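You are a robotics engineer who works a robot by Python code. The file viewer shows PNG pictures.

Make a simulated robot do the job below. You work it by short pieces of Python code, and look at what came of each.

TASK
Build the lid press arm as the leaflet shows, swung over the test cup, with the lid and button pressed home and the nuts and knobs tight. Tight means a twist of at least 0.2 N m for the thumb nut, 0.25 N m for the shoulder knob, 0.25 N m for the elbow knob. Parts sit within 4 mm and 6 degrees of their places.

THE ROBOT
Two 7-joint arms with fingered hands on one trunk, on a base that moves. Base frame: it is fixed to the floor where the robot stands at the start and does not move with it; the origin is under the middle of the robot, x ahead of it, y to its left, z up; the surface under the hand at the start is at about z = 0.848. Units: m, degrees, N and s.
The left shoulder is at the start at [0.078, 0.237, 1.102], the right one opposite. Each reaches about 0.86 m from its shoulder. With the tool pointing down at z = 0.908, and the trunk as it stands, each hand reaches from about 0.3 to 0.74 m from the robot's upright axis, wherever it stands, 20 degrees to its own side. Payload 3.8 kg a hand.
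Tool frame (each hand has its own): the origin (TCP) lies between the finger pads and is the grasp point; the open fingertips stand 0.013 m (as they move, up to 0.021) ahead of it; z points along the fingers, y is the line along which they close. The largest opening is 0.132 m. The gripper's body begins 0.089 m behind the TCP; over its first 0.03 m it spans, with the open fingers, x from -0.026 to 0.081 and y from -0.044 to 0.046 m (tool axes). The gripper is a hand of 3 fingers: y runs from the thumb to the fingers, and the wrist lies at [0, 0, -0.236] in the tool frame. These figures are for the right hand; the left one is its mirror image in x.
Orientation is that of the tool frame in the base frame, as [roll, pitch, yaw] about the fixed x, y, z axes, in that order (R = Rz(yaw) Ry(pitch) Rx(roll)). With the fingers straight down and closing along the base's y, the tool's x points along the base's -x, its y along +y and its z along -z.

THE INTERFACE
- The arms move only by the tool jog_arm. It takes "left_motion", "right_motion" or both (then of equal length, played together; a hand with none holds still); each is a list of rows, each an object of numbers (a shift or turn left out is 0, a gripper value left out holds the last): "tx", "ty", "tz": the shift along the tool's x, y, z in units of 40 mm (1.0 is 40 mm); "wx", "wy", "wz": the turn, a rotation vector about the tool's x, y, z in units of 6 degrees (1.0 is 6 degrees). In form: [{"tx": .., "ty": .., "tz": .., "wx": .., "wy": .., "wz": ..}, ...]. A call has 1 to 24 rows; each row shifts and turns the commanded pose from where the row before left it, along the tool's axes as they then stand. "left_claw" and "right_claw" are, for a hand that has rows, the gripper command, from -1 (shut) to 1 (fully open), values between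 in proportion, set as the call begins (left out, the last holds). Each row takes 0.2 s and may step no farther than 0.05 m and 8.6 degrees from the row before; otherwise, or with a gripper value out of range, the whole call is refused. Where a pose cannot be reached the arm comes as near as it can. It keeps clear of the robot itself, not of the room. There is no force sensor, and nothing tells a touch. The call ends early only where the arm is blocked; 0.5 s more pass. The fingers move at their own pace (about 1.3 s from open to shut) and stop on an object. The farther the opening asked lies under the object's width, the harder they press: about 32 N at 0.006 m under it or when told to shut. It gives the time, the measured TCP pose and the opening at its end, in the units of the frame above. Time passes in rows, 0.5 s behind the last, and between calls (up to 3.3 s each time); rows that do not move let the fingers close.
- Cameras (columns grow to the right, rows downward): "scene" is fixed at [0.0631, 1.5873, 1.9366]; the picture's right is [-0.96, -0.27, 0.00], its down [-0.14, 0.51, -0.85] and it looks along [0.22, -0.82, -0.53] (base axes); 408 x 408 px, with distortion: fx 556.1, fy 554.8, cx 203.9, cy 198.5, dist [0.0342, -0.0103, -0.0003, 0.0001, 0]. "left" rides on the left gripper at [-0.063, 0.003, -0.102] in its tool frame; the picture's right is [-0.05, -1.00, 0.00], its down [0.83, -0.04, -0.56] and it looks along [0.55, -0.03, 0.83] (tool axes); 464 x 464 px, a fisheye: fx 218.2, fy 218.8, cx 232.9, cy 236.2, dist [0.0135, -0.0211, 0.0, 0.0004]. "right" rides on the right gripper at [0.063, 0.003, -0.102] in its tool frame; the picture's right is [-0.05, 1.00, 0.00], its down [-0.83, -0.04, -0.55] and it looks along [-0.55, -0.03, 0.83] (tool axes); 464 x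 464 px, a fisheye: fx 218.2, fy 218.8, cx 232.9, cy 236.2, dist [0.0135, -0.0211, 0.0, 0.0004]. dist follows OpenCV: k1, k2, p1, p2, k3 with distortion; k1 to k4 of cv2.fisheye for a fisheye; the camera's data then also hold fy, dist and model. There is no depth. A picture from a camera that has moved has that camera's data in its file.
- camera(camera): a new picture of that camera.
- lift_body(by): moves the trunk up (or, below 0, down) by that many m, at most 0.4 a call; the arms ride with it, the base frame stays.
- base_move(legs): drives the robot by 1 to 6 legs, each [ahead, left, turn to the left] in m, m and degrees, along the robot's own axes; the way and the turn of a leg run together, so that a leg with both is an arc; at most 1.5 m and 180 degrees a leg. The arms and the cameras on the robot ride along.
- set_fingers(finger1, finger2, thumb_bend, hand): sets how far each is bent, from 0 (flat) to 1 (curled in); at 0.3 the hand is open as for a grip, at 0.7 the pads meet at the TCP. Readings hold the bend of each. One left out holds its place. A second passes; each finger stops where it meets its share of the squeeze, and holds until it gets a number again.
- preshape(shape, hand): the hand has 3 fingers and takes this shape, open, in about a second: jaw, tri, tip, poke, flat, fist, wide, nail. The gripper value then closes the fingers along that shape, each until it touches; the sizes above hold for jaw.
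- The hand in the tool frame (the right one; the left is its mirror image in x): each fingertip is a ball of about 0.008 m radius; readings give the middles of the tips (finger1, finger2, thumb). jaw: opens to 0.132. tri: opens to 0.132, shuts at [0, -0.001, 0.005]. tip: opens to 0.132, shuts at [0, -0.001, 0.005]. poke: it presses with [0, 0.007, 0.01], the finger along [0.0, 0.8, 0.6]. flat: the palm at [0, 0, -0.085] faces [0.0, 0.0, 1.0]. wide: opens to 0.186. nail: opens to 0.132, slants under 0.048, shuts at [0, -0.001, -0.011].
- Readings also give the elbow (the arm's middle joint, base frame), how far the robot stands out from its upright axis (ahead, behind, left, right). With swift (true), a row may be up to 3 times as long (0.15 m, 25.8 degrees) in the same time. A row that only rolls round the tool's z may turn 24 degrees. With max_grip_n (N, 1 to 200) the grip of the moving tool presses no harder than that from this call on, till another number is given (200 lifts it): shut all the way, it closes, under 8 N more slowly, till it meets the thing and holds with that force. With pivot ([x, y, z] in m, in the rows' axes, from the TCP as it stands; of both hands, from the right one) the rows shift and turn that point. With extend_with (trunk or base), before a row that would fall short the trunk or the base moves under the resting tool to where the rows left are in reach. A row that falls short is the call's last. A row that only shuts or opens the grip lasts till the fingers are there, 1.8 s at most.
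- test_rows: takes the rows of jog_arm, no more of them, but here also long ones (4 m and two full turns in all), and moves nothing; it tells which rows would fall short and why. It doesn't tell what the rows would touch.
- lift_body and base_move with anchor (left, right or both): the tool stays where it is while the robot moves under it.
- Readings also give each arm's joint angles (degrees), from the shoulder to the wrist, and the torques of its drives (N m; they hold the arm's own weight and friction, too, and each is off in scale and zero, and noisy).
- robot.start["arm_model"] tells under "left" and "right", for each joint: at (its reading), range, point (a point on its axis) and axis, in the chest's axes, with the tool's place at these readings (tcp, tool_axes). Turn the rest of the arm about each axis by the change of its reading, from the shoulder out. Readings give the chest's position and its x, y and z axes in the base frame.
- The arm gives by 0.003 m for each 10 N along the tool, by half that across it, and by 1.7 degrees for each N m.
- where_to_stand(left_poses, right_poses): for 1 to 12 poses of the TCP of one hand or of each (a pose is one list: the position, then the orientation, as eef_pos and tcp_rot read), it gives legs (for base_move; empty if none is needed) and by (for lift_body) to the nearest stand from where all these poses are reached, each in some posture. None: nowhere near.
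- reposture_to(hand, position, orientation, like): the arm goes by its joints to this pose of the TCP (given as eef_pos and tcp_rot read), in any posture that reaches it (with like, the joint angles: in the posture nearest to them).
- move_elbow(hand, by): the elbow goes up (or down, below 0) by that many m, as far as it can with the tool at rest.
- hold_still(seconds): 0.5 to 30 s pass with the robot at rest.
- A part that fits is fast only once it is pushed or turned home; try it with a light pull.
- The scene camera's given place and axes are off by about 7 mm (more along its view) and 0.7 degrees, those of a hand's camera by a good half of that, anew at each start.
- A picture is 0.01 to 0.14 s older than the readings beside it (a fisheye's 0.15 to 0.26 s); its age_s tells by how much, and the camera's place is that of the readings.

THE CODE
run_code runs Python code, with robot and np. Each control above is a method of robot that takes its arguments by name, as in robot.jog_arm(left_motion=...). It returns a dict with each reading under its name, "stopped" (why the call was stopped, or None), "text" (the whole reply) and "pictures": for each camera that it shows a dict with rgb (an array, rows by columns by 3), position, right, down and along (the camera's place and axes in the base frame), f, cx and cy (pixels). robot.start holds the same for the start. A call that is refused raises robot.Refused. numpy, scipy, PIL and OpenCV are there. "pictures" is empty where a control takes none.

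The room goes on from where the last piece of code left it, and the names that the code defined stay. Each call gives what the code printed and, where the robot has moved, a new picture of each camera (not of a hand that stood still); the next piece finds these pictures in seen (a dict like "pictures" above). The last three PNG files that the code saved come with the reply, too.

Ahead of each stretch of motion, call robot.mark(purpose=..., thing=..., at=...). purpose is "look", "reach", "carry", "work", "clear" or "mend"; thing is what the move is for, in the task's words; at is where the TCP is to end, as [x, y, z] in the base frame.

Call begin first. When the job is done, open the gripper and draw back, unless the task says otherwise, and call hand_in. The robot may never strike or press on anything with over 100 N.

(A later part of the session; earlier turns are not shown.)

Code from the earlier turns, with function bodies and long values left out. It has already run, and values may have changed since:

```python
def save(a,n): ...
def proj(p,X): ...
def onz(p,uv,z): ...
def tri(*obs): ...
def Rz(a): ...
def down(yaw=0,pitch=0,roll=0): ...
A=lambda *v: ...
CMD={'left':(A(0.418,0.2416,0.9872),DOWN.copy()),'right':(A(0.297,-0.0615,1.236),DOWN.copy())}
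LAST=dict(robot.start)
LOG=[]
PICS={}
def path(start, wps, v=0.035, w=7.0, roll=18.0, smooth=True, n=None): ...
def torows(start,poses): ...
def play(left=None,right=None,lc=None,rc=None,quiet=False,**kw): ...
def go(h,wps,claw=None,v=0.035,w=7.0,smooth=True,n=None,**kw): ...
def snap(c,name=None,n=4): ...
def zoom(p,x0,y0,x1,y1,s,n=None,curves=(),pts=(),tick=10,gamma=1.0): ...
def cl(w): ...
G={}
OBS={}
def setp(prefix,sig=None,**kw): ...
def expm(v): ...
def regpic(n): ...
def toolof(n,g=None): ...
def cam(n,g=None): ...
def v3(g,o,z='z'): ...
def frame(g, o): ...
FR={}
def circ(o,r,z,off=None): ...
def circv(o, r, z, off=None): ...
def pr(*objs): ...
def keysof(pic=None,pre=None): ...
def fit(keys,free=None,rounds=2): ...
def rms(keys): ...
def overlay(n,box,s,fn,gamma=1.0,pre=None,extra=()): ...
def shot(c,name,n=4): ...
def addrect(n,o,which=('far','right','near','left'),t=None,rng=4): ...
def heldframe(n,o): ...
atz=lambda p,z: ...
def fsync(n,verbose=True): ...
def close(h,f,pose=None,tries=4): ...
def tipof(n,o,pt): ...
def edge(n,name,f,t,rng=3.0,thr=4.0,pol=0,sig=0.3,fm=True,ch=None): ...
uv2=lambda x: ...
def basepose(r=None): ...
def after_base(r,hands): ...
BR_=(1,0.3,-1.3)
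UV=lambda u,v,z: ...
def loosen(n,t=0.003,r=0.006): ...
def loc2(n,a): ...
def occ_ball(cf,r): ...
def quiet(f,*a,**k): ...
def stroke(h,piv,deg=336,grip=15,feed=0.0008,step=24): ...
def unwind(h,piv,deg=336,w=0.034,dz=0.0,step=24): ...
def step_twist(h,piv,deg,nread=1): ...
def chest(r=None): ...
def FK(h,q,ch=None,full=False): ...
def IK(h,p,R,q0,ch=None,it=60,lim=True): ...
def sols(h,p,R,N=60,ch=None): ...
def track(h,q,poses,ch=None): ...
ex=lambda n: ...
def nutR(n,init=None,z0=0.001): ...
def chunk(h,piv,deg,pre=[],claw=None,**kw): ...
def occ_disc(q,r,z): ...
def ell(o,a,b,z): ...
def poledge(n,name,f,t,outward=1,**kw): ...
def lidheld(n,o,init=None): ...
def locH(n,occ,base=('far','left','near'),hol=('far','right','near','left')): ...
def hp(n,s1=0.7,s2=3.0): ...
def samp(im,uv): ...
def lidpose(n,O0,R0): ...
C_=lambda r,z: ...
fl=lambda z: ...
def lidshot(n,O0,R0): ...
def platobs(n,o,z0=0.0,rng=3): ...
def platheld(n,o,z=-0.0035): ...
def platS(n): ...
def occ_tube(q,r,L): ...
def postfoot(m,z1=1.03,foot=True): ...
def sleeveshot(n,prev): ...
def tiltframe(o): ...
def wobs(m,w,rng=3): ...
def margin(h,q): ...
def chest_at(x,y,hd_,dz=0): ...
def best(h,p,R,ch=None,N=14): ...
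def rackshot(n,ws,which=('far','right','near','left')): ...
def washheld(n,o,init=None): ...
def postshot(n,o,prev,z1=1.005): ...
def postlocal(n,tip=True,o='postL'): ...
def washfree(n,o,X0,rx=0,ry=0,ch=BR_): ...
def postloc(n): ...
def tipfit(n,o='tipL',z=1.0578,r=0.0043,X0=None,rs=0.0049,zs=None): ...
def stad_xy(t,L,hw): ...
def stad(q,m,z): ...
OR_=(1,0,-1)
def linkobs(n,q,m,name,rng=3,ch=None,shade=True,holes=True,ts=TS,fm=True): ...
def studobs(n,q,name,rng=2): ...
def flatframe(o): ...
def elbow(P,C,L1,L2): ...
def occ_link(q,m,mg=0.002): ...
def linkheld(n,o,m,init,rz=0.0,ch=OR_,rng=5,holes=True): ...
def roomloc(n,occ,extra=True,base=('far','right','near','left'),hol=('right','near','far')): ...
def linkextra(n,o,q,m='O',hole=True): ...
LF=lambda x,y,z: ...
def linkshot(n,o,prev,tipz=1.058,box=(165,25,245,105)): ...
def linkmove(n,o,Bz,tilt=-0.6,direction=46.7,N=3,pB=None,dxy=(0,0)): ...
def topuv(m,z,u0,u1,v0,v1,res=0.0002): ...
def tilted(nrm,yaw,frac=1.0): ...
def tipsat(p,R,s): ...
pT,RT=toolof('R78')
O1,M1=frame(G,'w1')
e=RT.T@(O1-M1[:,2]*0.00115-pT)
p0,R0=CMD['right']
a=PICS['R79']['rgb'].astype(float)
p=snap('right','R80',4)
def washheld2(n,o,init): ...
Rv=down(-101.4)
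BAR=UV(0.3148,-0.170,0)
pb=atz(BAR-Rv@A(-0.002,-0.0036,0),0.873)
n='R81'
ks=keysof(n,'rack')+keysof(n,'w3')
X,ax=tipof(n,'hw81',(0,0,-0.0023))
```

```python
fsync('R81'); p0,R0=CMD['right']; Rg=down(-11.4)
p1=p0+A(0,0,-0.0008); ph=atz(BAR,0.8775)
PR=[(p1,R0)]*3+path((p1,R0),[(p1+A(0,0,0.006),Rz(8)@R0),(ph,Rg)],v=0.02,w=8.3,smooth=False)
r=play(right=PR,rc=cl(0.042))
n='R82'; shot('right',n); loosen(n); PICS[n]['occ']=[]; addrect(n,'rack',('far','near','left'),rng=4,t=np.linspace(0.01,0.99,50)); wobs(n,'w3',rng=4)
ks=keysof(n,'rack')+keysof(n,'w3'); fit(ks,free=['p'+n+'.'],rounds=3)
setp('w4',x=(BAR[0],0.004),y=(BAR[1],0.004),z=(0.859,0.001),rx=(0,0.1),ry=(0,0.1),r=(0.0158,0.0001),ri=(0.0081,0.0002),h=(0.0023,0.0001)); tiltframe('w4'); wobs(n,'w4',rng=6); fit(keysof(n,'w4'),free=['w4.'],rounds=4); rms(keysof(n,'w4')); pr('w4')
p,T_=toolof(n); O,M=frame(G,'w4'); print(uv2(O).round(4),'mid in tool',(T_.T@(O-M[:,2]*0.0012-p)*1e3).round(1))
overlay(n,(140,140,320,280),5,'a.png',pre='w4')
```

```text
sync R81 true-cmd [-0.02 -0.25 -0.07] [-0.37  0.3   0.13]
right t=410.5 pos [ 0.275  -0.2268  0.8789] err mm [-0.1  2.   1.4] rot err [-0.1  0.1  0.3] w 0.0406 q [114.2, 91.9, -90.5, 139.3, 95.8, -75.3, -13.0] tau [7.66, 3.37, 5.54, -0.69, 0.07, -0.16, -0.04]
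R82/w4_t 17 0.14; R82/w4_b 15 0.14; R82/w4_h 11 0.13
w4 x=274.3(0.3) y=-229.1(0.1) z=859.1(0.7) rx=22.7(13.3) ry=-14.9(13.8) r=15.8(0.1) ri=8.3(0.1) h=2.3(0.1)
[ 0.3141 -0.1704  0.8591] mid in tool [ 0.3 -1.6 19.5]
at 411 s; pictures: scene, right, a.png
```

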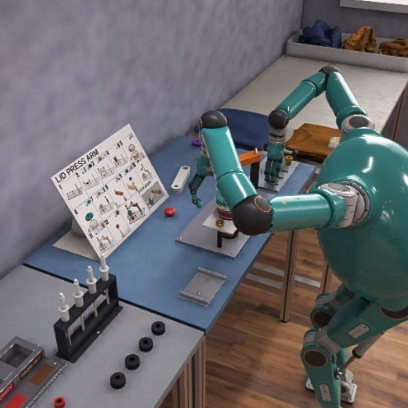

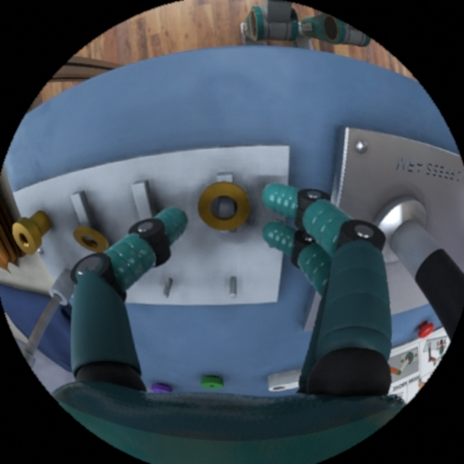

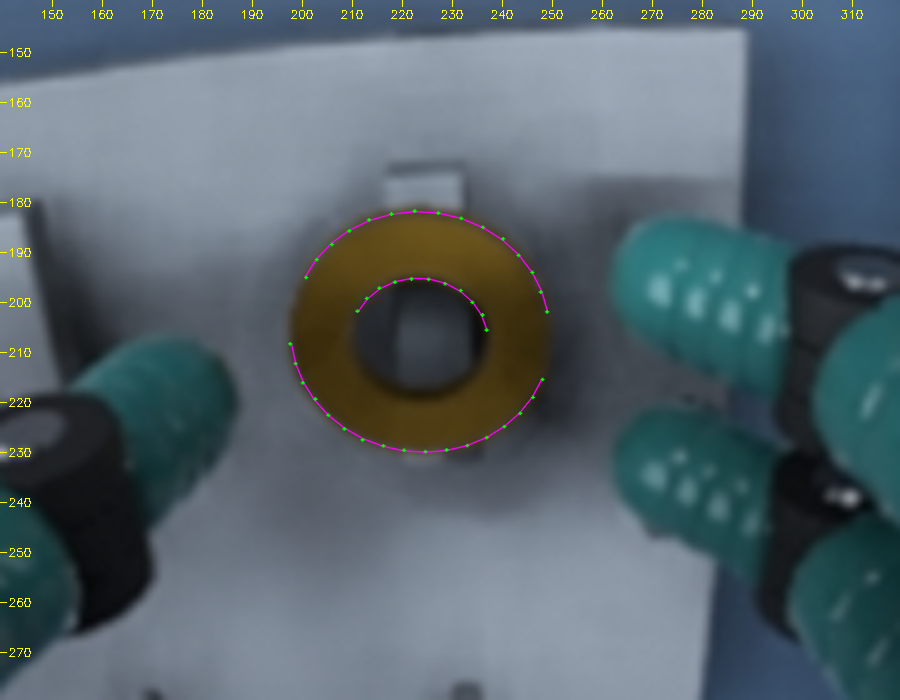

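```python
fsync('R82'); p0,R0=CMD['right']
robot.mark(purpose='reach',thing='washer',at=[0.2743,-0.2291,0.8625])
r=go('right',[(p0+R0@A(0.0003,-0.0018,0.008),R0),(p0+R0@A(0.0003,-0.0018,0.0151),R0)],v=0.006,smooth=False)
r=close('right',8)
p0,R0=CMD['right']; Rh=down(-60); PLc=A(0.3285,-0.0947,0)
if 0.021<LAST['right_width']<0.028:
    robot.mark(purpose='carry',thing='washer',at=[0.3285,-0.0947,1.054])
    r=go('right',[(p0+A(0,0,0.03),R0,0.016),(A(0.288,-0.215,1.0),down(-25)),(A(0.31,-0.16,1.085),down(-43)),(A(0.323,-0.11,1.09),down(-56),0.03),(atz(PLc,1.074)-A(0.003,0,0),Rh,0.015)],v=0.04)
    FR['olS']=lambda g:(A(g['olS.x'],g['olS.y'],g['olS.z']),Rz(np.degrees(g['olS.a']))@expm([g['olS.rx'],g['olS.ry'],0]))
    setp('olS',x=(PLc[0],0.002),y=(PLc[1],0.002),z=(1.0385,0.002),a=(np.radians(46.7),0.05),rx=(0,0.02),ry=(0.02,0.03))
    n='R83'; shot('right',n); q=washheld(n,'hw83')
    quiet(locH,n,[occ_link('olS','O'),occ_tube('post@',0.019,0.2),occ_disc(q,0.02,0)],base=('far','right','near'),hol=('right','near','far'))
    X,ax=tipof(n,'hw83',(0,0,-0.0023)); print('washer',X.round(4),((X-PLc)*1e3).round(1),'tilt',np.degrees(ax[:2]).round(1),'true-cmd',((toolof(n)[0]-CMD['right'][0])*1e3).round(1))
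    zoom(PICS[n],0,0,464,464,2,'r.png',tick=20)
```

```text
sync R82 true-cmd [-0.12  1.32 -0.07] [-0.24  0.17  0.18]
right t=411.8 pos [ 0.2744 -0.2286  0.8623] err mm [ 0.1  0.6 -0. ] rot err [-0.1  0.2  0. ] w 0.0406 q [112.1, 91.4, -91.4, 139.5, 93.0, -73.8, -12.1] tau [7.18, 3.26, 4.73, -0.52, -0.08, -0.03, -0.08]
right t=413.8 pos [ 0.2744 -0.2288  0.862 ] err mm [ 0.1  0.4 -0.3] rot err [-0.1  0.2  0. ] w 0.0236 q [112.0, 91.4, -91.4, 139.5, 93.0, -73.7, -12.1] tau [8.15, 3.35, 5.24, -0.42, 0.04, -0.04, -0.03]
tips [[0.0116, 0.0199, 0.0049], [-0.0125, 0.0197, 0.0045], [0.0002, -0.0197, 0.0037]]
right t=416.7 pos [ 0.3262 -0.0943  1.0735] err mm [ 0.7  0.4 -0.5] rot err [-0.3  0.1 -0. ] w 0.0236 q [142.4, 67.0, -83.8, 114.2, 123.6, -92.1, 42.6] tau [10.64, 2.59, 5.74, -2.95, 0.1, -0.04, -0.07]
R83/hw83_t 13 0.48; R83/hw83_b 10 1.93; R83/hw83_h 13 1.03; R83/hw83_g 15 0.60
hw83 x=4.0(0.4) y=2.2(0.1) z=-4.1(0.8) rx=24.3(12.6) ry=33.3(15.9) r=15.8(0.0) ri=7.9(0.1) h=2.3(0.1)
washer [ 0.3285 -0.0888  1.0758] [  -0.     5.9 1075.8] tilt [ 2.8 -0.7] true-cmd [ 3.2  1.3 -0. ]
at 417 s; pictures: scene, right, r.png
```

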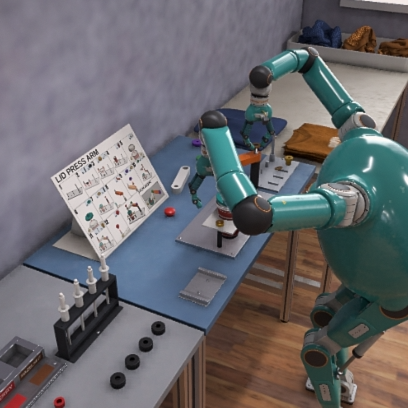

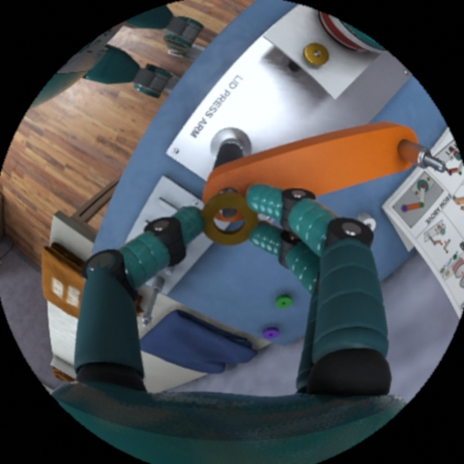

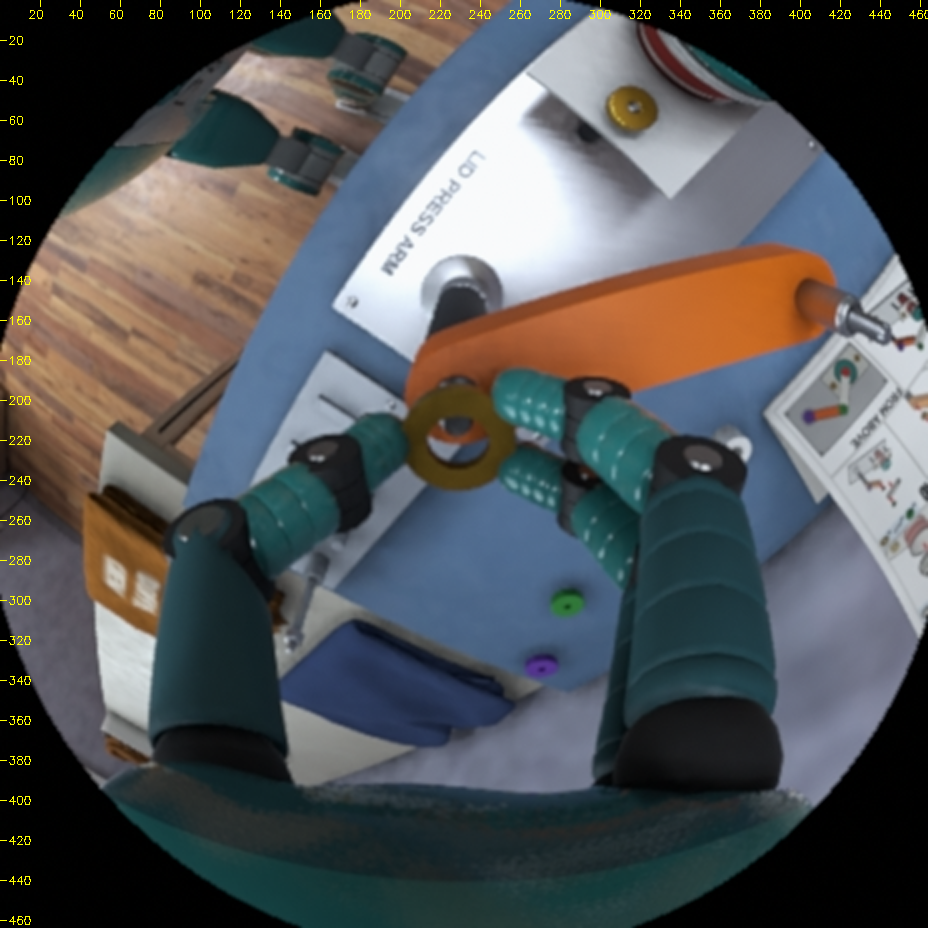

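```python
def washheld3(n,o,x=0,y=0.001,ch=None):
    for k in keysof(n,o+'_'): del OBS[k]
    setp(o,x=(x,0.002),y=(y,0.002),z=(0.0026,0.0006),rx=(0,0.05),ry=(0,0.05),r=(0.0158,0.00005),ri=(0.0083,0.0001),h=(0.0023,0.0001)); q=heldframe(n,o)
    for r_ in (3,1.6):
        edge(n,o+'_t',circv(q,o+'.r',-0.0002),np.arange(135,226,7.),rng=r_,ch=ch,fm=False)
        edge(n,o+'_b',circv(q,o+'.r',lambda g:-g[o+'.h']),np.arange(-45,30,7.),rng=r_,ch=ch,fm=False)
        edge(n,o+'_h',circv(q,o+'.ri',0),np.arange(-90,91,10.),rng=r_,ch=ch,fm=False)
        edge(n,o+'_g',circv(q,o+'.ri',lambda g:-g[o+'.h']),np.arange(100,261,10.),rng=r_,ch=ch,fm=False)
        fit(keysof(n,o+'_'),free=[o+'.'],rounds=2)
    rms(keysof(n,o+'_')); pr(o); return q
q=washheld3(n,'hw83',y=0.002)
PICS[n]['occ']=[occ_disc(q,0.0175,0)]
for r_ in (5,2):
    linkobs(n,'olS','O','olS',rng=r_,ch=OR_,holes=False); fit(keysof(n,'olS'),free=['olS.'],rounds=2)
linkextra(n,'olS','olS',hole=False)
for k in [k for k in keysof(n,'olS') if '_u' in k[1]]: del OBS[k]
fit(keysof(n,'olS'),free=['olS.'],rounds=2); rms(keysof(n,'olS')); pr('olS'); print(np.degrees(G['olS.a']))
setp('tipL',x=(PLc[0],0.003),y=(PLc[1],0.003),z=(1.058,0.0001),r=(0.0045,0.0001)); PICS[n]['occ']=[]
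edge(n,'tipL_t',circv('tipL','tipL.r','tipL.z'),np.arange(120,241,10.),rng=3,fm=False,ch=OR_); fit(keysof(n,'tipL'),free=['tipL.'],rounds=3); pr('tipL')
X,ax=tipof(n,'hw83',(0,0,-0.0023)); print('washer',X.round(4),((X-v3(G,'tipL'))*1e3).round(1))
overlay(n,(190,110,450,260),4,'a.png'); overlay(n,(190,160,270,250),9,'b.png')
```

```text
R83/hw83_t 13 0.18; R83/hw83_b 7 0.34; R83/hw83_h 15 0.36; R83/hw83_g 17 0.28
hw83 x=0.5(0.3) y=1.6(0.1) z=1.7(0.5) rx=-0.7(11.5) ry=0.7(11.2) r=15.9(0.0) ri=8.1(0.0) h=2.5(0.1)
R83/olS_t 20 0.21; R83/olS_b 24 0.25; R83/olS_n 21 0.40; R83/olS_sb 15 0.13; R83/olS_s1 7 0.46; R83/olS_s-1 8 0.27
olS x=330.3(0.1) y=-93.4(0.3) z=1039.9(0.6) a=816.4(2.0) rx=6.1(3.2) ry=25.8(5.9)
46.774762275567426
tipL x=329.7(0.2) y=-93.6(0.2) z=1058.0(0.1) r=4.5(0.1)
washer [ 0.3298 -0.0922  1.0699] [ 0.1  1.4 11.9]
at 417 s; pictures: a.png, b.png
```

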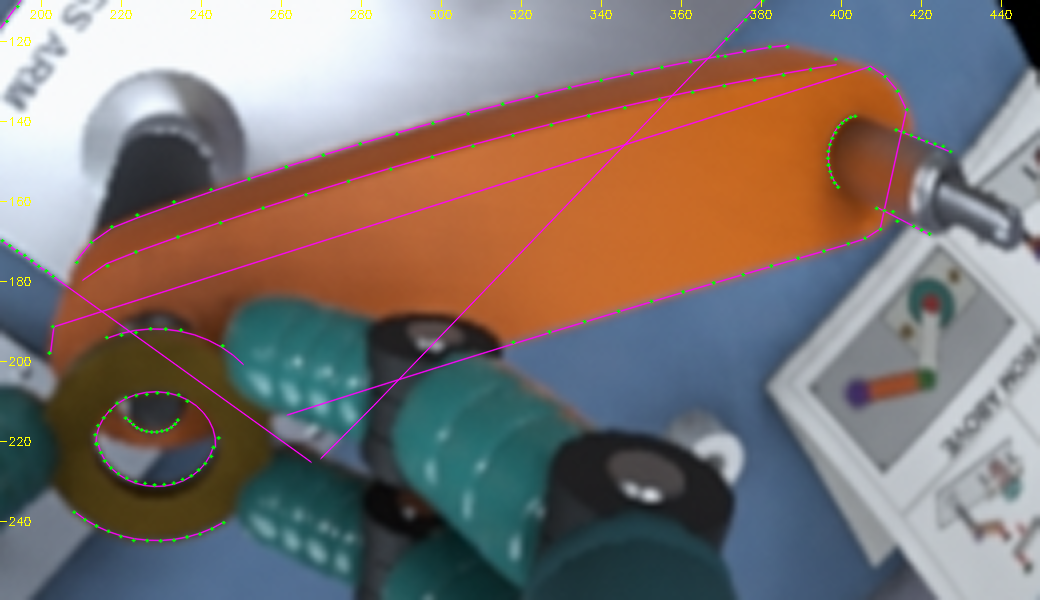

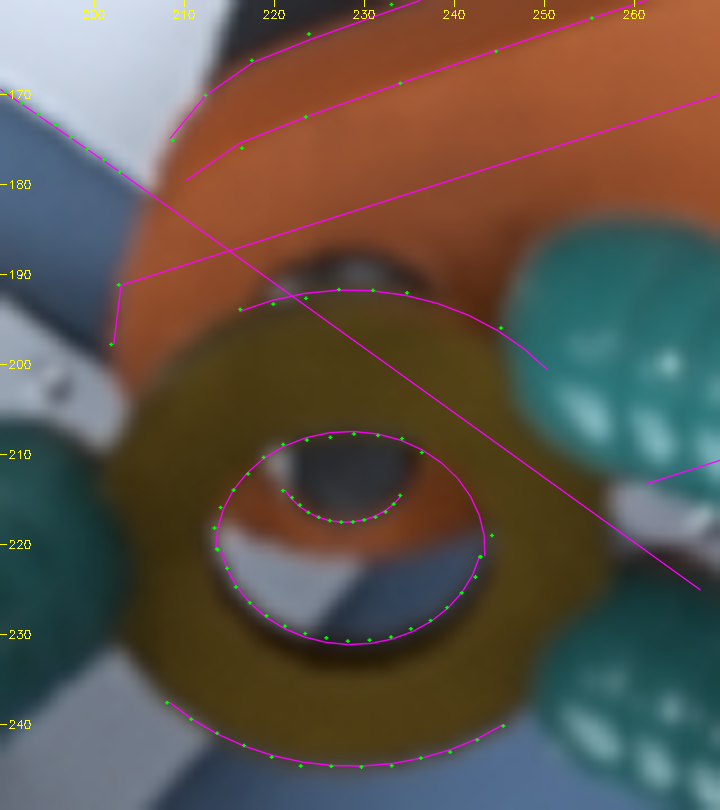

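```python
fsync('R83'); p0,R0=CMD['right']; d=A(0.0001,-0.0012,0)
r=go('right',[(atz(p0+d,1.066),R0,0.004),(atz(p0+d,1.054),R0,0.006)],smooth=False)
n='R84'; shot('right',n); q=washheld3(n,'hw84',y=0.0016)
quiet(locH,n,[occ_link('olS','O'),occ_tube('post@',0.019,0.2),occ_disc(q,0.02,0)],base=('far','right','near'),hol=('right','near','far'))
setp('tipL',x=(G['tipL.x'],0.003),y=(G['tipL.y'],0.003),z=(1.058,0.0001),r=(0.0044,0.0002)); PICS[n]['occ']=[]
edge(n,'tipL_t',circv('tipL','tipL.r','tipL.z'),np.arange(110,251,10.),rng=3,fm=False,ch=BR_); fit(keysof(n,'tipL'),free=['tipL.'],rounds=3); pr('tipL')
X,ax=tipof(n,'hw84',(0,0,-0.0023)); print('washer',X.round(4),((X-v3(G,'tipL'))*1e3).round(1),toolof(n)[0].round(4))
overlay(n,(190,170,270,260),9,'b.png')
```

```text
sync R83 true-cmd [ 3.17  1.31 -0.04] [-0.28  0.61  0.06]
right t=418.4 pos [ 0.3256 -0.0949  1.0544] err mm [-3.2 -0.3  0.4] rot err [0.  0.1 0. ] w 0.0236 q [140.2, 67.5, -84.2, 116.4, 121.7, -89.8, 43.2] tau [9.54, 2.1, 4.87, -1.97, 0.07, -0.02, 0.02]
R84/hw84_t 13 0.14; R84/hw84_b 5 0.63; R84/hw84_h 15 0.36; R84/hw84_g 10 0.77
hw84 x=-0.8(0.3) y=1.4(0.1) z=2.7(0.5) rx=-13.5(11.7) ry=22.3(11.0) r=15.7(0.0) ri=8.6(0.1) h=2.2(0.1)
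tipL x=329.9(0.1) y=-94.6(0.2) z=1058.0(0.1) r=4.6(0.2)
washer [ 0.3303 -0.0944  1.05  ] [ 0.4  0.2 -8. ] [ 0.3287 -0.0945  1.055 ]
at 419 s; pictures: scene, right, b.png
```

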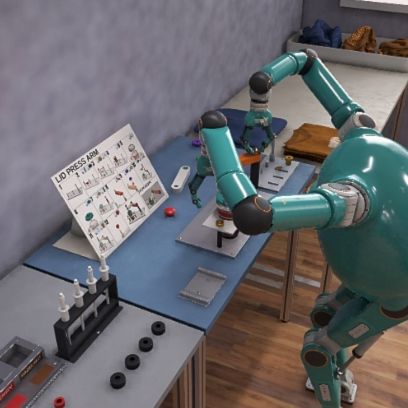

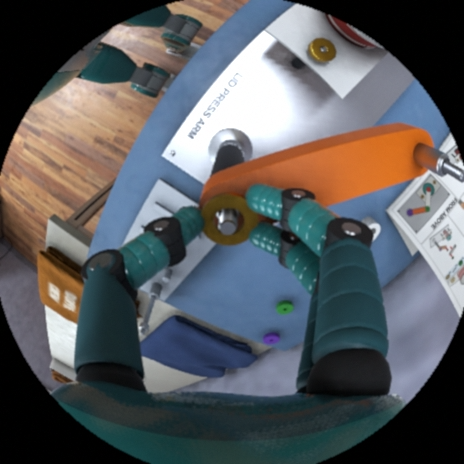

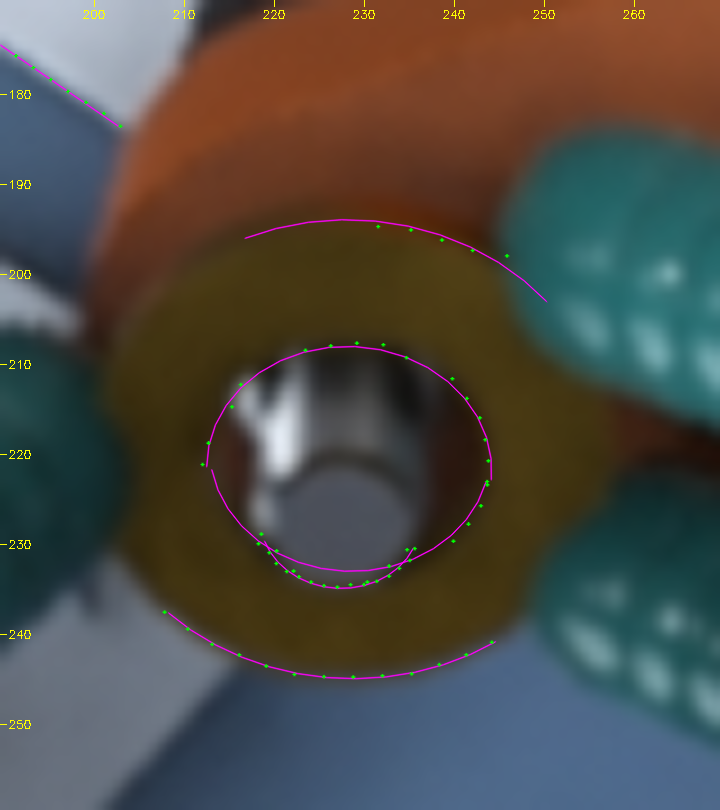

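```python
p0,R0=CMD['right']; robot.mark(purpose='clear',thing='washer',at=[0.329,-0.0945,1.07])
r=play(right=[(p0+A(0,0,0.001),R0)]*2+[(p0+A(0,0,0.008),R0),(p0+A(0,0,0.016),R0)],rc=cl(0.06))
n='R85'; shot('right',n)
quiet(locH,n,[occ_link('olS','O'),occ_tube('post@',0.019,0.2)],base=('far','right','near'),hol=('right','near','far'))
zoom(PICS[n],180,150,280,250,9,'b.png',gamma=0.8)
for o,pts in (('pk',{'R83':(270.5,333),'R61':None,'R62':(186,388),'R57':(449,217),'R56':(428,199),'R27':(219,298)}),('gk',{'R83':(283.5,301),'R61':(161,326),'R56':(412.5,123),'R27':(255.5,269),'R72':(42,140.5)})):
    X,e=tri(*[(cam(m),uv) for m,uv in pts.items() if uv]); print(o,X.round(4),(e*1e3).round(1))
```

```text
right t=420.3 pos [ 0.326  -0.0952  1.0692] err mm [-2.8 -0.6 -0.8] rot err [-0.   0.2  0.2] w 0.0586 q [141.3, 67.4, -83.1, 114.6, 123.2, -91.9, 42.6] tau [11.4, 1.36, 5.43, -3.23, 0.0, -0.09, -0.02]
pk [ 0.6568 -0.4864  0.8394] [4.6 5.7 3.1 4.7 3.7]
gk [ 0.5929 -0.3444  0.8506] [2.5 0.8 2.7 1.1 0.9]
at 421 s; pictures: scene, right, b.png
```

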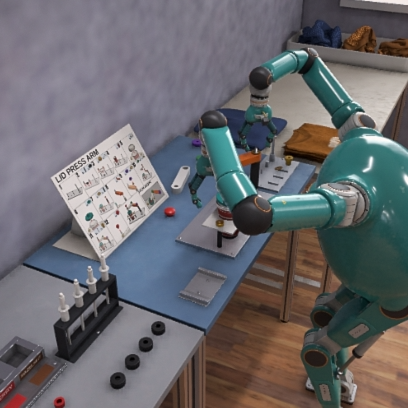

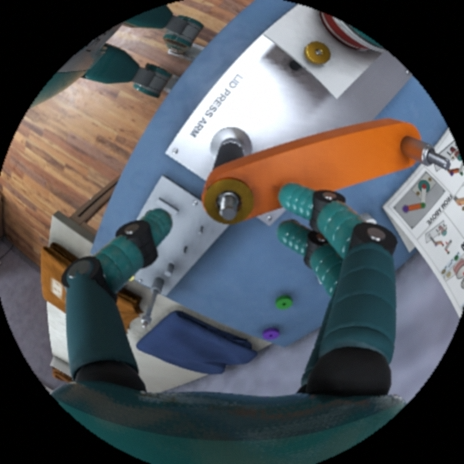

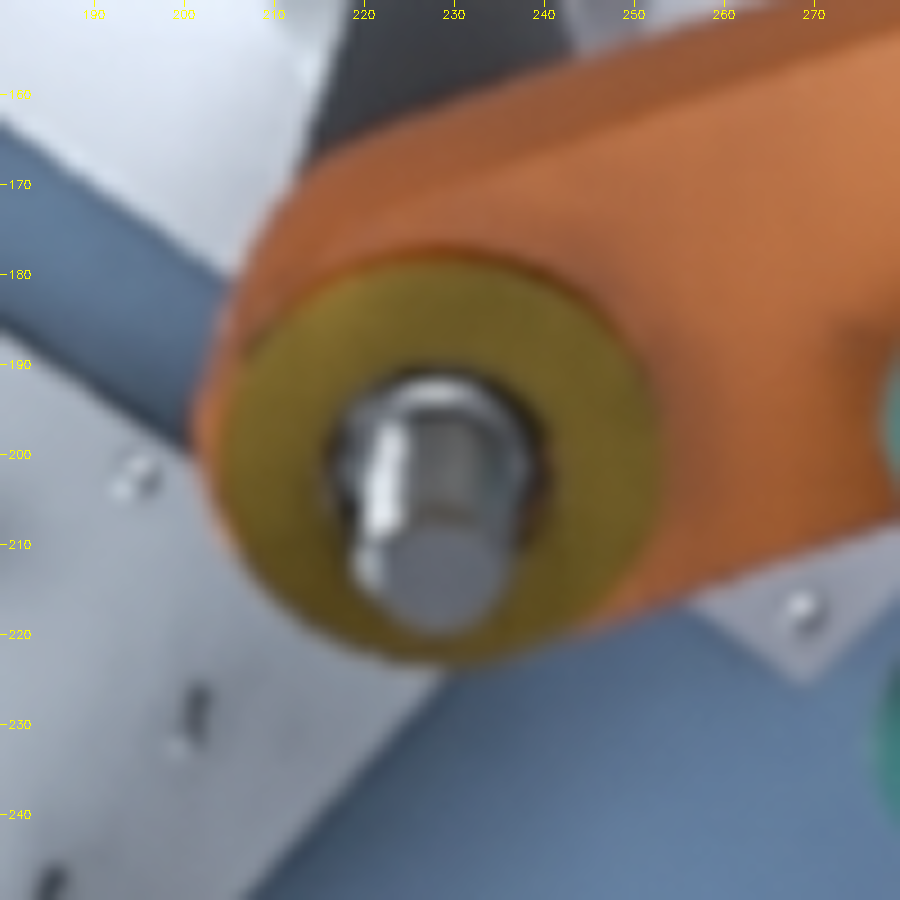

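```python
print(sorted({tuple(np.round(r_['robot x, y, heading'],2)) for r_,_,_ in LOG if 'robot x, y, heading' in r_}))
for m,uv in (('R83',(270.5,333)),('R57',(451,218)),('R56',(429,199)),('R27',(219,299))): print(m,onz(cam(m),uv,0.855).round(4))
O3_,M3_=frame(G,'w3')
TG={'pk':(A(0.645,-0.472,0.858),down(-60)),'pkH':(A(0.645,-0.472,0.92),down(-60)),'post':(A(0.329,-0.095,1.06),down(0)),'w3':(O3_+A(0,0,0.005),tilted(M3_[:,2],-11,0.8)),'elb':(A(0.425,0.008,1.12),down(0)),'elbL':(A(0.425,0.008,1.05),down(0)),'wl':(A(0.62,-0.12,0.857),down(-90)),'gk':(A(0.593,-0.344,0.858),down(-60))}
def reachq(h,p,R,ch,seeds=([115,60,-70,90,105,-95,0],[100,90,-70,120,100,-85,0],[130,50,-80,70,110,-90,0])):
    bst=None
    for s in seeds:
        s=np.array(s,float)
        if h=='left': s=s*[1,1,1,1,-1,-1,1]
        for q7 in (-90,90):
            s[6]=q7; q,e=IK(h,p,R,s,ch,it=40)
            if e<2e-4 and (bst is None or margin(h,q)>margin(h,bst)): bst=q
    return bst
for st in ((0.03,-0.06,-4.9),(0.02,-0.10,-4.9),(0.0,-0.13,-4.9),(0.0,-0.10,3),(-0.02,-0.12,8),(-0.02,-0.08,10),(0.01,-0.07,5)):
    ch=chest_at(*st); S=FK('right',LAST['right_joint angles'],ch,True)[2][1]; out=[]
    for k,(p,R) in TG.items():
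        q=reachq('right',p,R,ch); out.append('%s %s'%(k,'--' if q is None else 'q4=%.0f/m%.0f'%(q[3],margin('right',q))))
    print(st,'u %.3f'%uv2(A(st[0],st[1],0))[0],S.round(2),out)
```

```text
[(np.float64(-0.05), np.float64(0.05), np.float64(-4.9)), (np.float64(-0.0), np.float64(0.0), np.float64(0.1)), (np.float64(-0.0), np.float64(0.04), np.float64(-4.9)), (np.float64(-0.0), np.float64(0.05), np.float64(-4.9)), (np.float64(0.02), np.float64(0.0), np.float64(29.9)), (np.float64(0.08), np.float64(0.32), np.float64(-51.4))]
R83 [ 0.6391 -0.4705  0.855 ]
R57 [ 0.6459 -0.4769  0.855 ]
R56 [ 0.6484 -0.4799  0.855 ]
R27 [ 0.6425 -0.4741  0.855 ]
(0.03, -0.06, -4.9) u 0.041 [ 0.09 -0.3   1.12] ['pk q4=52/m36', 'pkH q4=51/m29', 'post q4=120/m24', 'w3 q4=142/m2', 'elb q4=80/m20', 'elbL q4=89/m25', 'wl q4=63/m40', 'gk q4=82/m41']
(0.02, -0.1, -4.9) u 0.039 [ 0.08 -0.34  1.12] ['pk q4=53/m36', 'pkH q4=52/m29', 'post q4=113/m24', 'w3 q4=142/m2', 'elb q4=69/m19', 'elbL q4=79/m25', 'wl q4=52/m38', 'gk q4=80/m40']
(0.0, -0.13, -4.9) u 0.026 [ 0.06 -0.37  1.12] ['pk q4=45/m34', 'pkH q4=44/m28', 'post q4=105/m23', 'w3 q4=138/m6', 'elb q4=56/m16', 'elbL q4=66/m24', 'wl q4=31/m29', 'gk q4=73/m39']
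(0.0, -0.1, 3) u 0.020 [ 0.09 -0.33  1.12] ['pk q4=57/m37', 'pkH q4=56/m30', 'post q4=116/m23', 'w3 q4=144/m0', 'elb q4=74/m18', 'elbL q4=83/m26', 'wl q4=59/m39', 'gk q4=83/m41']
(-0.02, -0.12, 8) u 0.004 [ 0.09 -0.34  1.12] ['pk q4=59/m37', 'pkH q4=58/m30', 'post q4=115/m24', 'w3 q4=144/m0', 'elb q4=71/m17', 'elbL q4=81/m25', 'wl q4=57/m38', 'gk q4=83/m41']
(-0.02, -0.08, 10) u -0.004 [ 0.1  -0.29  1.12] ['pk q4=56/m37', 'pkH q4=55/m30', 'post q4=122/m22', 'w3 q4=144/m0', 'elb q4=82/m18', 'elbL q4=91/m26', 'wl q4=67/m40', 'gk q4=85/m41']
(0.01, -0.07, 5) u 0.024 [ 0.11 -0.29  1.12] ['pk q4=61/m38', 'pkH q4=60/m31', 'post q4=123/m21', 'w3 q4=144/m0', 'elb q4=85/m20', 'elbL q4=93/m27', 'wl q4=71/m41', 'gk q4=88/m42']
at 421 s; pictures: none, as the robot has not moved
```

```python
fsync('R85'); b,hd=basepose(); Bt=A(0.02,-0.09,0); sh=Bt-b; leg=Rz(-hd)@sh; PK=A(0.644,-0.475,0); Rg=down(50)
p0,R0=CMD['right']
wps=[(p0+A(0.005,-0.01,0.025),down(-52),0.02),(A(0.42,-0.2,1.07),down(-15)),(atz(PK-sh,0.93),Rg)]
PR=path((p0,R0),wps,v=0.04,w=8.3); r=robot.test_rows(right_motion=torows(CMD['right'],PR)); print(len(PR),r['text'],leg)
if 'short' not in r['text']:
    robot.mark(purpose='reach',thing='shoulder knob',at=[0.644,-0.475,0.858])
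    r=play(right=PR,rc=cl(0.064))
    r=robot.base_move(legs=[[float(leg[0]),float(leg[1]),0]]); after_base(r,['left','right']); print(r['stopped'],r['robot x, y, heading'])
    shot('right','R86'); zoom(PICS['R86'],0,0,464,464,2,'r.png',tick=20)
```

```text
sync R85 true-cmd [-0.25  0.42  0.52] [-0.32  0.56  0.04]
15 every row is in reach
right fingertips at the last pose, as now bent (base frame): [[0.532, -0.324, 0.924], [0.547, -0.306, 0.924], [0.598, -0.364, 0.925]] [ 0.0849 -0.1313  0.    ]
right t=424.1 pos [ 0.5666 -0.3397  0.9276] err mm [-4.  -2.8 -2.4] rot err [ 0.   0.4 -0.1] w 0.0633 q [111.8, 59.3, -80.9, 51.1, 99.4, -92.0, -128.3] tau [16.21, 6.09, 4.95, -0.68, -0.09, -0.04, 0.02]
left t=426.0 pos [0.4544 0.1585 1.0771] err mm [-4.2  3.3 -2.9] rot err [ 0.2 -0.1 -0.3] w 0.0596 q [115.8, 88.9, -57.8, 112.5, -64.1, 108.8, -93.6] tau [10.05, 2.12, 4.89, -1.87, -0.02, -0.21, -0.07]
right t=426.0 pos [ 0.639  -0.4773  0.9288] err mm [-4.1 -2.8 -1.2] rot err [ 0.   0.4 -0.3] w 0.0633 q [111.8, 59.4, -80.9, 51.4, 99.4, -91.9, -127.9] tau [16.41, 5.74, 4.75, -0.75, -0.08, -0.02, -0.01]
None [0.0184, -0.0906, -4.8]
at 427 s; pictures: scene, right, left, r.png
```

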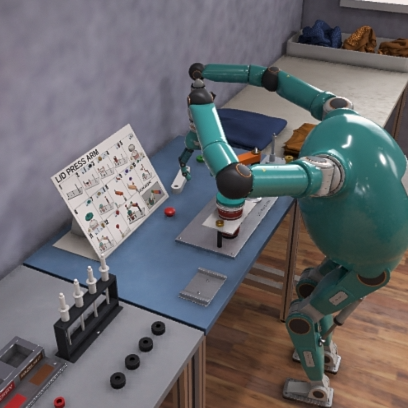

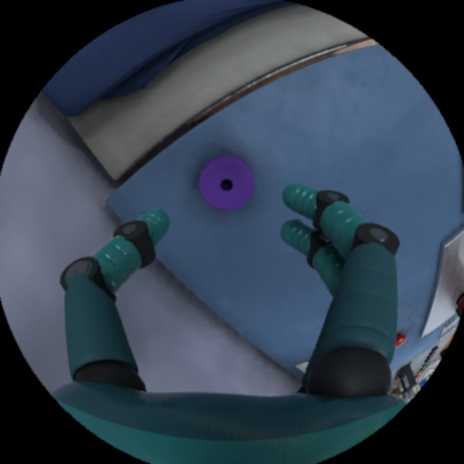

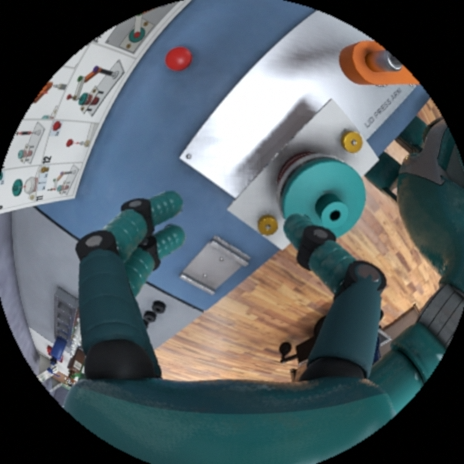

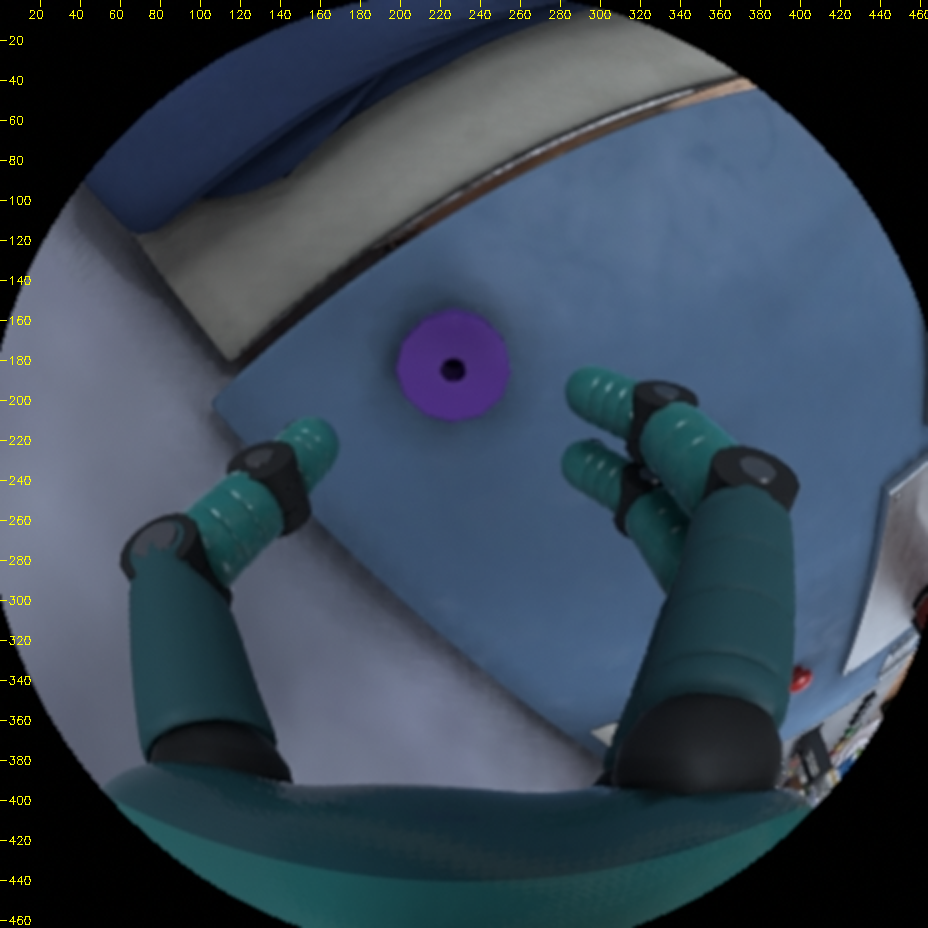

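```python
shot('left','L86')
setp('pk',x=(0.644,0.006),y=(-0.476,0.006),z=(0.856,0.004),r=(0.023,0.002),zb=(0.844,0.003),ri=(0.005,0.001))
setp('gk',x=(0.593,0.004),y=(-0.343,0.004),z=(0.854,0.004),r=(0.019,0.002),zb=(0.844,0.003),ri=(0.004,0.001))
CH={'pk':(0.6,-1,0.3),'gk':(-0.3,1,-0.8)}
def knobobs(m,o,q=None,rng=3,ch=None,hole=True):
    oc=PICS[m].get('occ',[]); PICS[m]['occ']=[]; ch=ch or CH[o]
    edge(m,o+'_t',circv(o,o+'.r',lambda g:g[o+'.z']-0.0008),np.arange(95,266,7.5),rng=rng,ch=ch,fm=(o=='pk'))
    edge(m,o+'_b',circv(o,o+'.r',o+'.zb'),np.arange(-80,81,7.5),rng=rng,ch=ch,fm=(o=='pk'))
    if hole: edge(m,o+'_h',circ(o,o+'.ri',o+'.z'),np.arange(0,360,20.),rng=min(rng,2.5),fm=False,sig=0.4)
    PICS[m]['occ']=oc
loosen('R86',0.003,0.006)
X=onz(cam('R86'),(226.7,184.7),0.856); print(X); G['pk.x'],G['pk.y']=X[:2]
KP={'pk':['R86','R85','R70','R78','R62','R57'],'gk':['R85','R70','R78','R62','R61','R71','R52','R56']}
for rng in (4,2):
    for o in KP:
        for m in KP[o]: knobobs(m,o,rng=rng,hole=(m in('R86','R85','R70','R56','R71')))
        ks=[k for k in OBS if k[1].startswith(o+'_')]; fit(ks,free=[o+'.','pR86.'],rounds=2)
pr('pk','gk','pR86')
ims=[]
for o in KP:
    for m in KP[o][:6]:
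        c=cam(m); u=proj(c,v3(G,o)[None])[0].astype(int); w=36 if m=='R86' else 18; u=np.clip(u,w,463-w)
        ims.append(overlay(m,(u[0]-w,u[1]-w,u[0]+w,u[1]+w),324/(2*w),None,pre=o+'_',gamma=0.7))
save(np.vstack([np.hstack(ims[i:i+3]) for i in (0,3,6,9)]),'a.png')
```

```text
[ 0.6437 -0.4712  0.856 ]
pk x=644.7(0.7) y=-477.1(0.6) z=855.9(0.5) r=23.6(0.2) zb=844.1(0.5) ri=5.0(0.1)
gk x=591.3(0.2) y=-343.8(0.1) z=857.4(0.2) r=18.1(0.1) zb=842.6(0.2) ri=2.6(0.3)
pR86 tx=0.8(0.6) ty=-5.5(0.7) tz=-1.2(0.9) rx=-0.4(1.5) ry=0.1(1.5) rz=-0.1(6.0)
at 427 s; pictures: a.png
```

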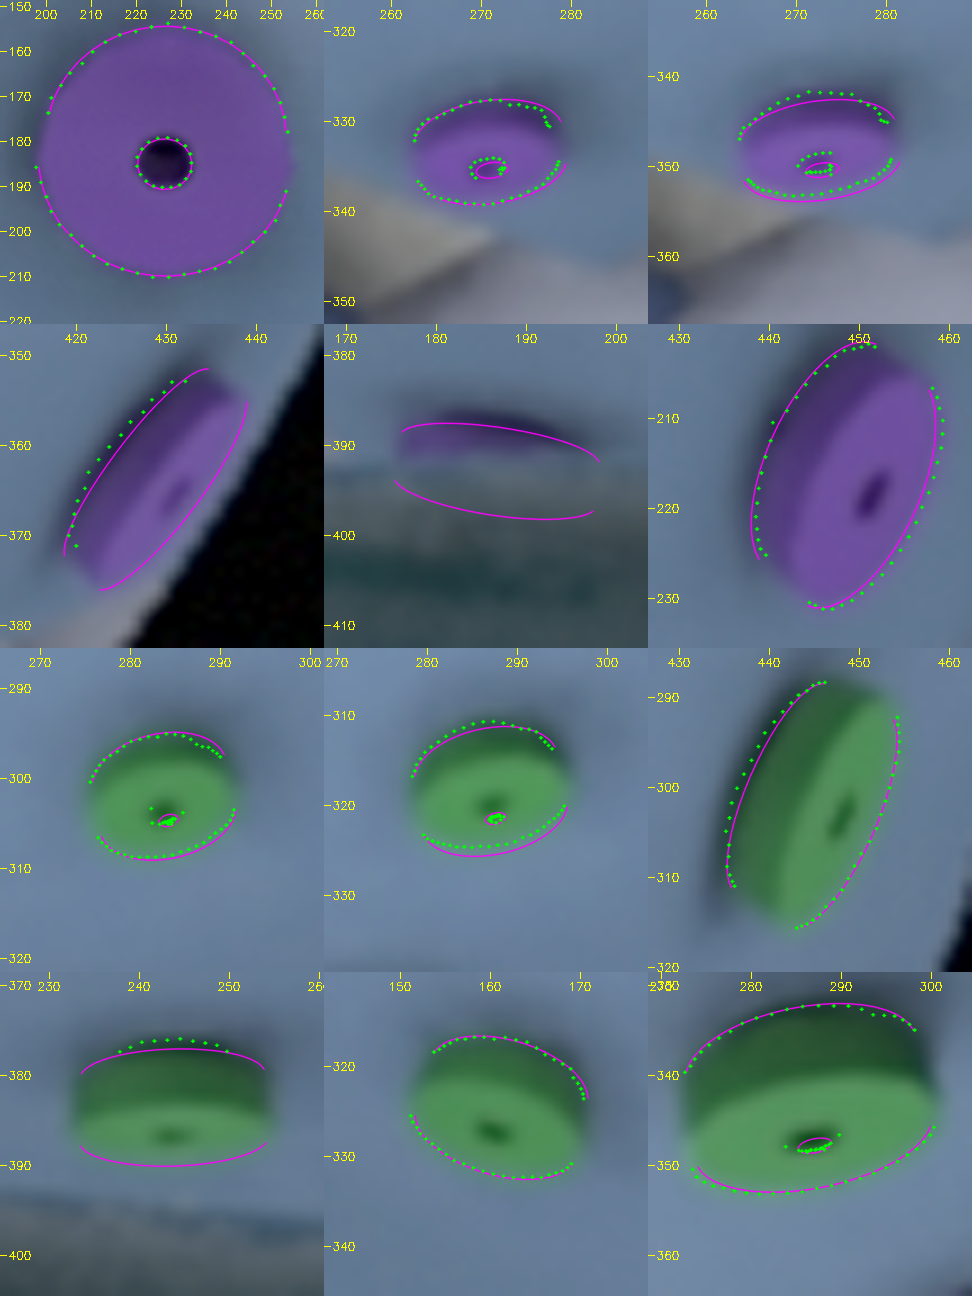

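```python
fsync('R86'); p0,R0=CMD['right']; pT,RT=toolof('R86'); print(RT.T@(v3(G,'pk')-pT))
pg=v3(G,'pk',0.8552)-R0@A(0,0.0005,0)
r=go('right',[(atz(pg,0.885),R0,0.02),(pg,R0,0.011)],smooth=False)
shot('right','R87'); knobobs('R87','pk',rng=5); ks=keysof('R87','pk_'); fit(ks,free=['pR87.'],rounds=3); pT,RT=toolof('R87'); print('knob top in tool',(RT.T@(v3(G,'pk')-pT)*1e3).round(1),pT.round(4))
overlay('R87',(150,150,310,280),6,'a.png')
# elbow stud against the platen, left camera
n='L86'; loosen(n); PICS[n]['occ']=[occ_disc('platS',0.05,0.997),occ_disc('cupS',0.049,0.976),occ_link('olS','O',0.004)]
quiet(locH,n,PICS[n]['occ'],base=('far','left','near'),hol=('far','right','left')); platS(n); zoom(PICS[n],270,30,420,260,4,'b.png')
```

```text
sync R86 true-cmd [-2.44 -5.2  -2.44] [-0.06  0.14 -0.34]
[-0.0048 -0.0015  0.0717]
right t=427.9 pos [ 0.6436 -0.4738  0.8559] err mm [-1.5  3.6  0.7] rot err [ 0.1  0.4 -0.3] w 0.0633 q [104.7, 56.8, -80.0, 50.9, 97.2, -85.3, -127.8] tau [15.8, 6.04, 5.17, -0.88, -0.01, -0.03, -0.08]
knob top in tool [ 0.5  0.4 -1.7] [ 0.6453 -0.4769  0.8542]
L86/platS_o 19 0.48; L86/platS_b 27 1.40; L86/platS_h 24 0.91
platS x=366.1(0.2) y=133.8(0.1) dz=152.4(0.3)
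at 428 s; pictures: scene, right, a.png, b.png
```

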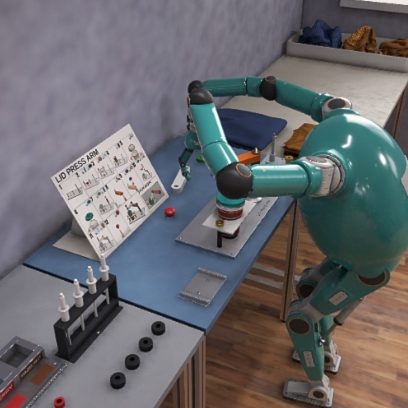

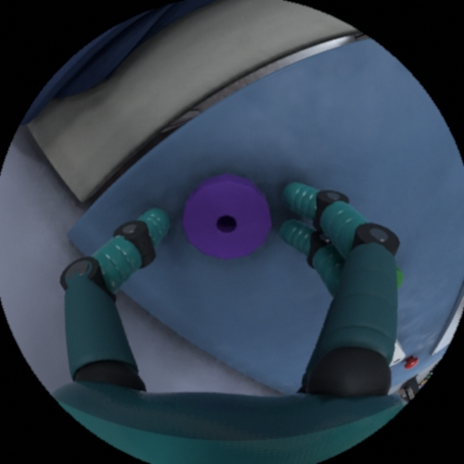

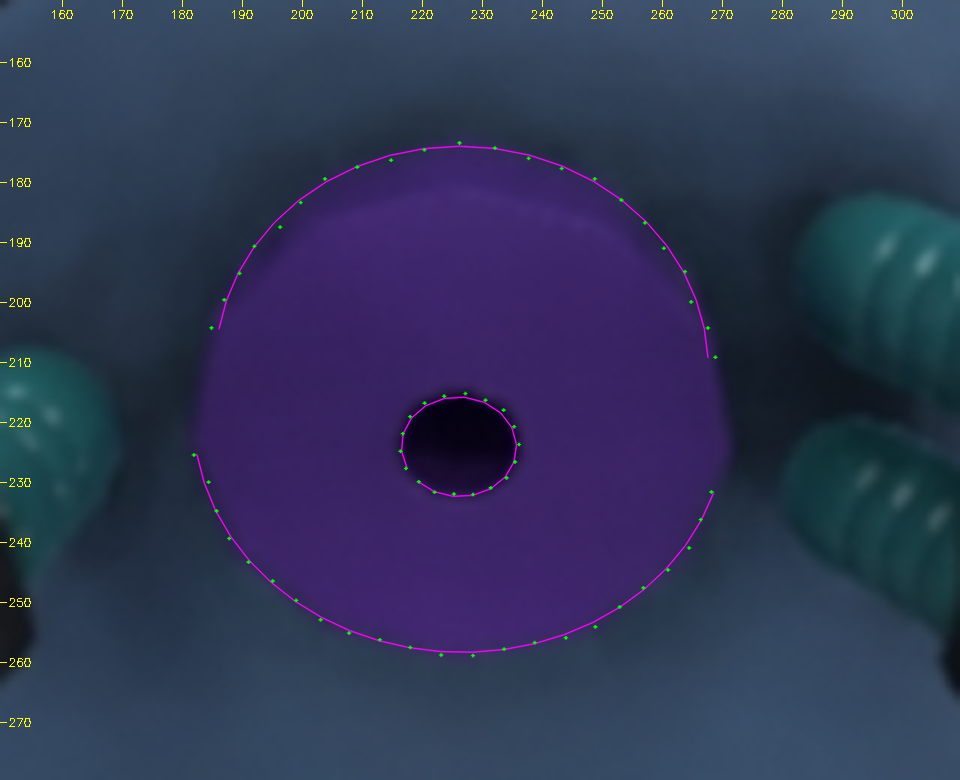

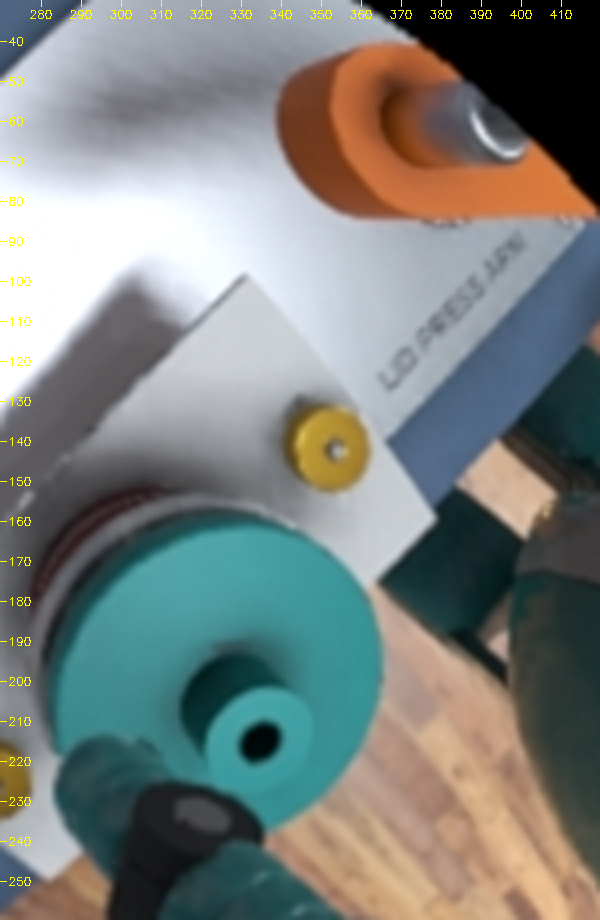

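```python
fsync('R87'); r=close('right',14)
b,hd=basepose(); Dt=A(-0.012,0.005,0); sh=Dt-b; leg=Rz(-hd)@sh; chD=chest_at(Dt[0],Dt[1],hd)
q,e=IK('right',atz(PLc,1.065),down(150),[135,66,-75,118,122,-95,-155],chD); print(q.round(0),e)
yawS=150+(q[6]+164); print(yawS)
p0,R0=CMD['right']
wps=[(p0+A(-0.003,0.002,0.04),down(54),0.02),(A(0.52,-0.35,1.02),down(100)),(atz(PLc-sh,1.10),down(yawS-6))]
PR=path((p0,R0),wps,v=0.04,w=8.3); r=robot.test_rows(right_motion=torows(CMD['right'],PR)); print(len(PR),r['text'],leg)
if 'short' not in r['text'] and 0.035<LAST['right_width']<0.05:
    robot.mark(purpose='carry',thing='shoulder knob',at=[0.3285,-0.0947,1.066])
    r=play(right=PR)
    r=robot.base_move(legs=[[float(leg[0]),float(leg[1]),0]]); after_base(r,['left','right']); print(r['stopped'],r['robot x, y, heading'])
    shot('right','R88'); zoom(PICS['R88'],0,0,464,464,2,'r.png',tick=20)
```

```text
sync R87 true-cmd [ 0.24  0.49 -1.  ] [-0.05  0.17 -0.22]
right t=431.3 pos [ 0.6436 -0.4739  0.8557] err mm [-1.7  3.   1.5] rot err [ 0.1  0.4 -0.3] w 0.0398 q [104.7, 56.8, -80.0, 50.9, 97.2, -85.3, -127.8] tau [16.72, 6.52, 5.24, -0.74, 0.01, -0.12, -0.03]
tips [[0.0132, 0.0287, 0.0049], [-0.0126, 0.0288, 0.0042], [-0.0005, -0.0273, 0.0047]]
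[ 137.   61.  -73.  120.  123.  -93. -154.] 9.04346940125561e-06
160.2725521136548
16 every row is in reach
right fingertips at the last pose, as now bent (base frame): [[0.358, -0.218, 1.099], [0.337, -0.207, 1.099], [0.373, -0.162, 1.1]] [-0.0386  0.0931  0.    ]
right t=434.9 pos [ 0.3599 -0.1864  1.1045] err mm [0.7 4.3 4.5] rot err [-0.1  0.2 -0.4] w 0.0396 q [132.4, 56.8, -60.5, 113.9, 123.6, -103.7, -154.6] tau [11.25, 3.69, 5.53, -2.81, 0.09, -0.03, 0.0]
left t=436.7 pos [0.4241 0.2541 1.0788] err mm [-4.  -5.4 -1.2] rot err [ 0.2 -0.  -0.4] w 0.0596 q [115.9, 88.9, -57.7, 112.5, -64.1, 108.9, -93.6] tau [10.43, 2.69, 5.0, -2.11, -0.05, -0.18, -0.01]
right t=436.7 pos [ 0.3293 -0.0894  1.1043] err mm [-0.6 -2.7  4.3] rot err [-0.   0.2 -0.6] w 0.0396 q [132.3, 56.9, -60.5, 113.9, 123.6, -103.6, -154.6] tau [11.4, 3.28, 5.47, -2.85, -0.02, -0.11, -0.03]
None [-0.0109, 0.0118, -4.6]
at 437 s; pictures: scene, right, left, r.png
```

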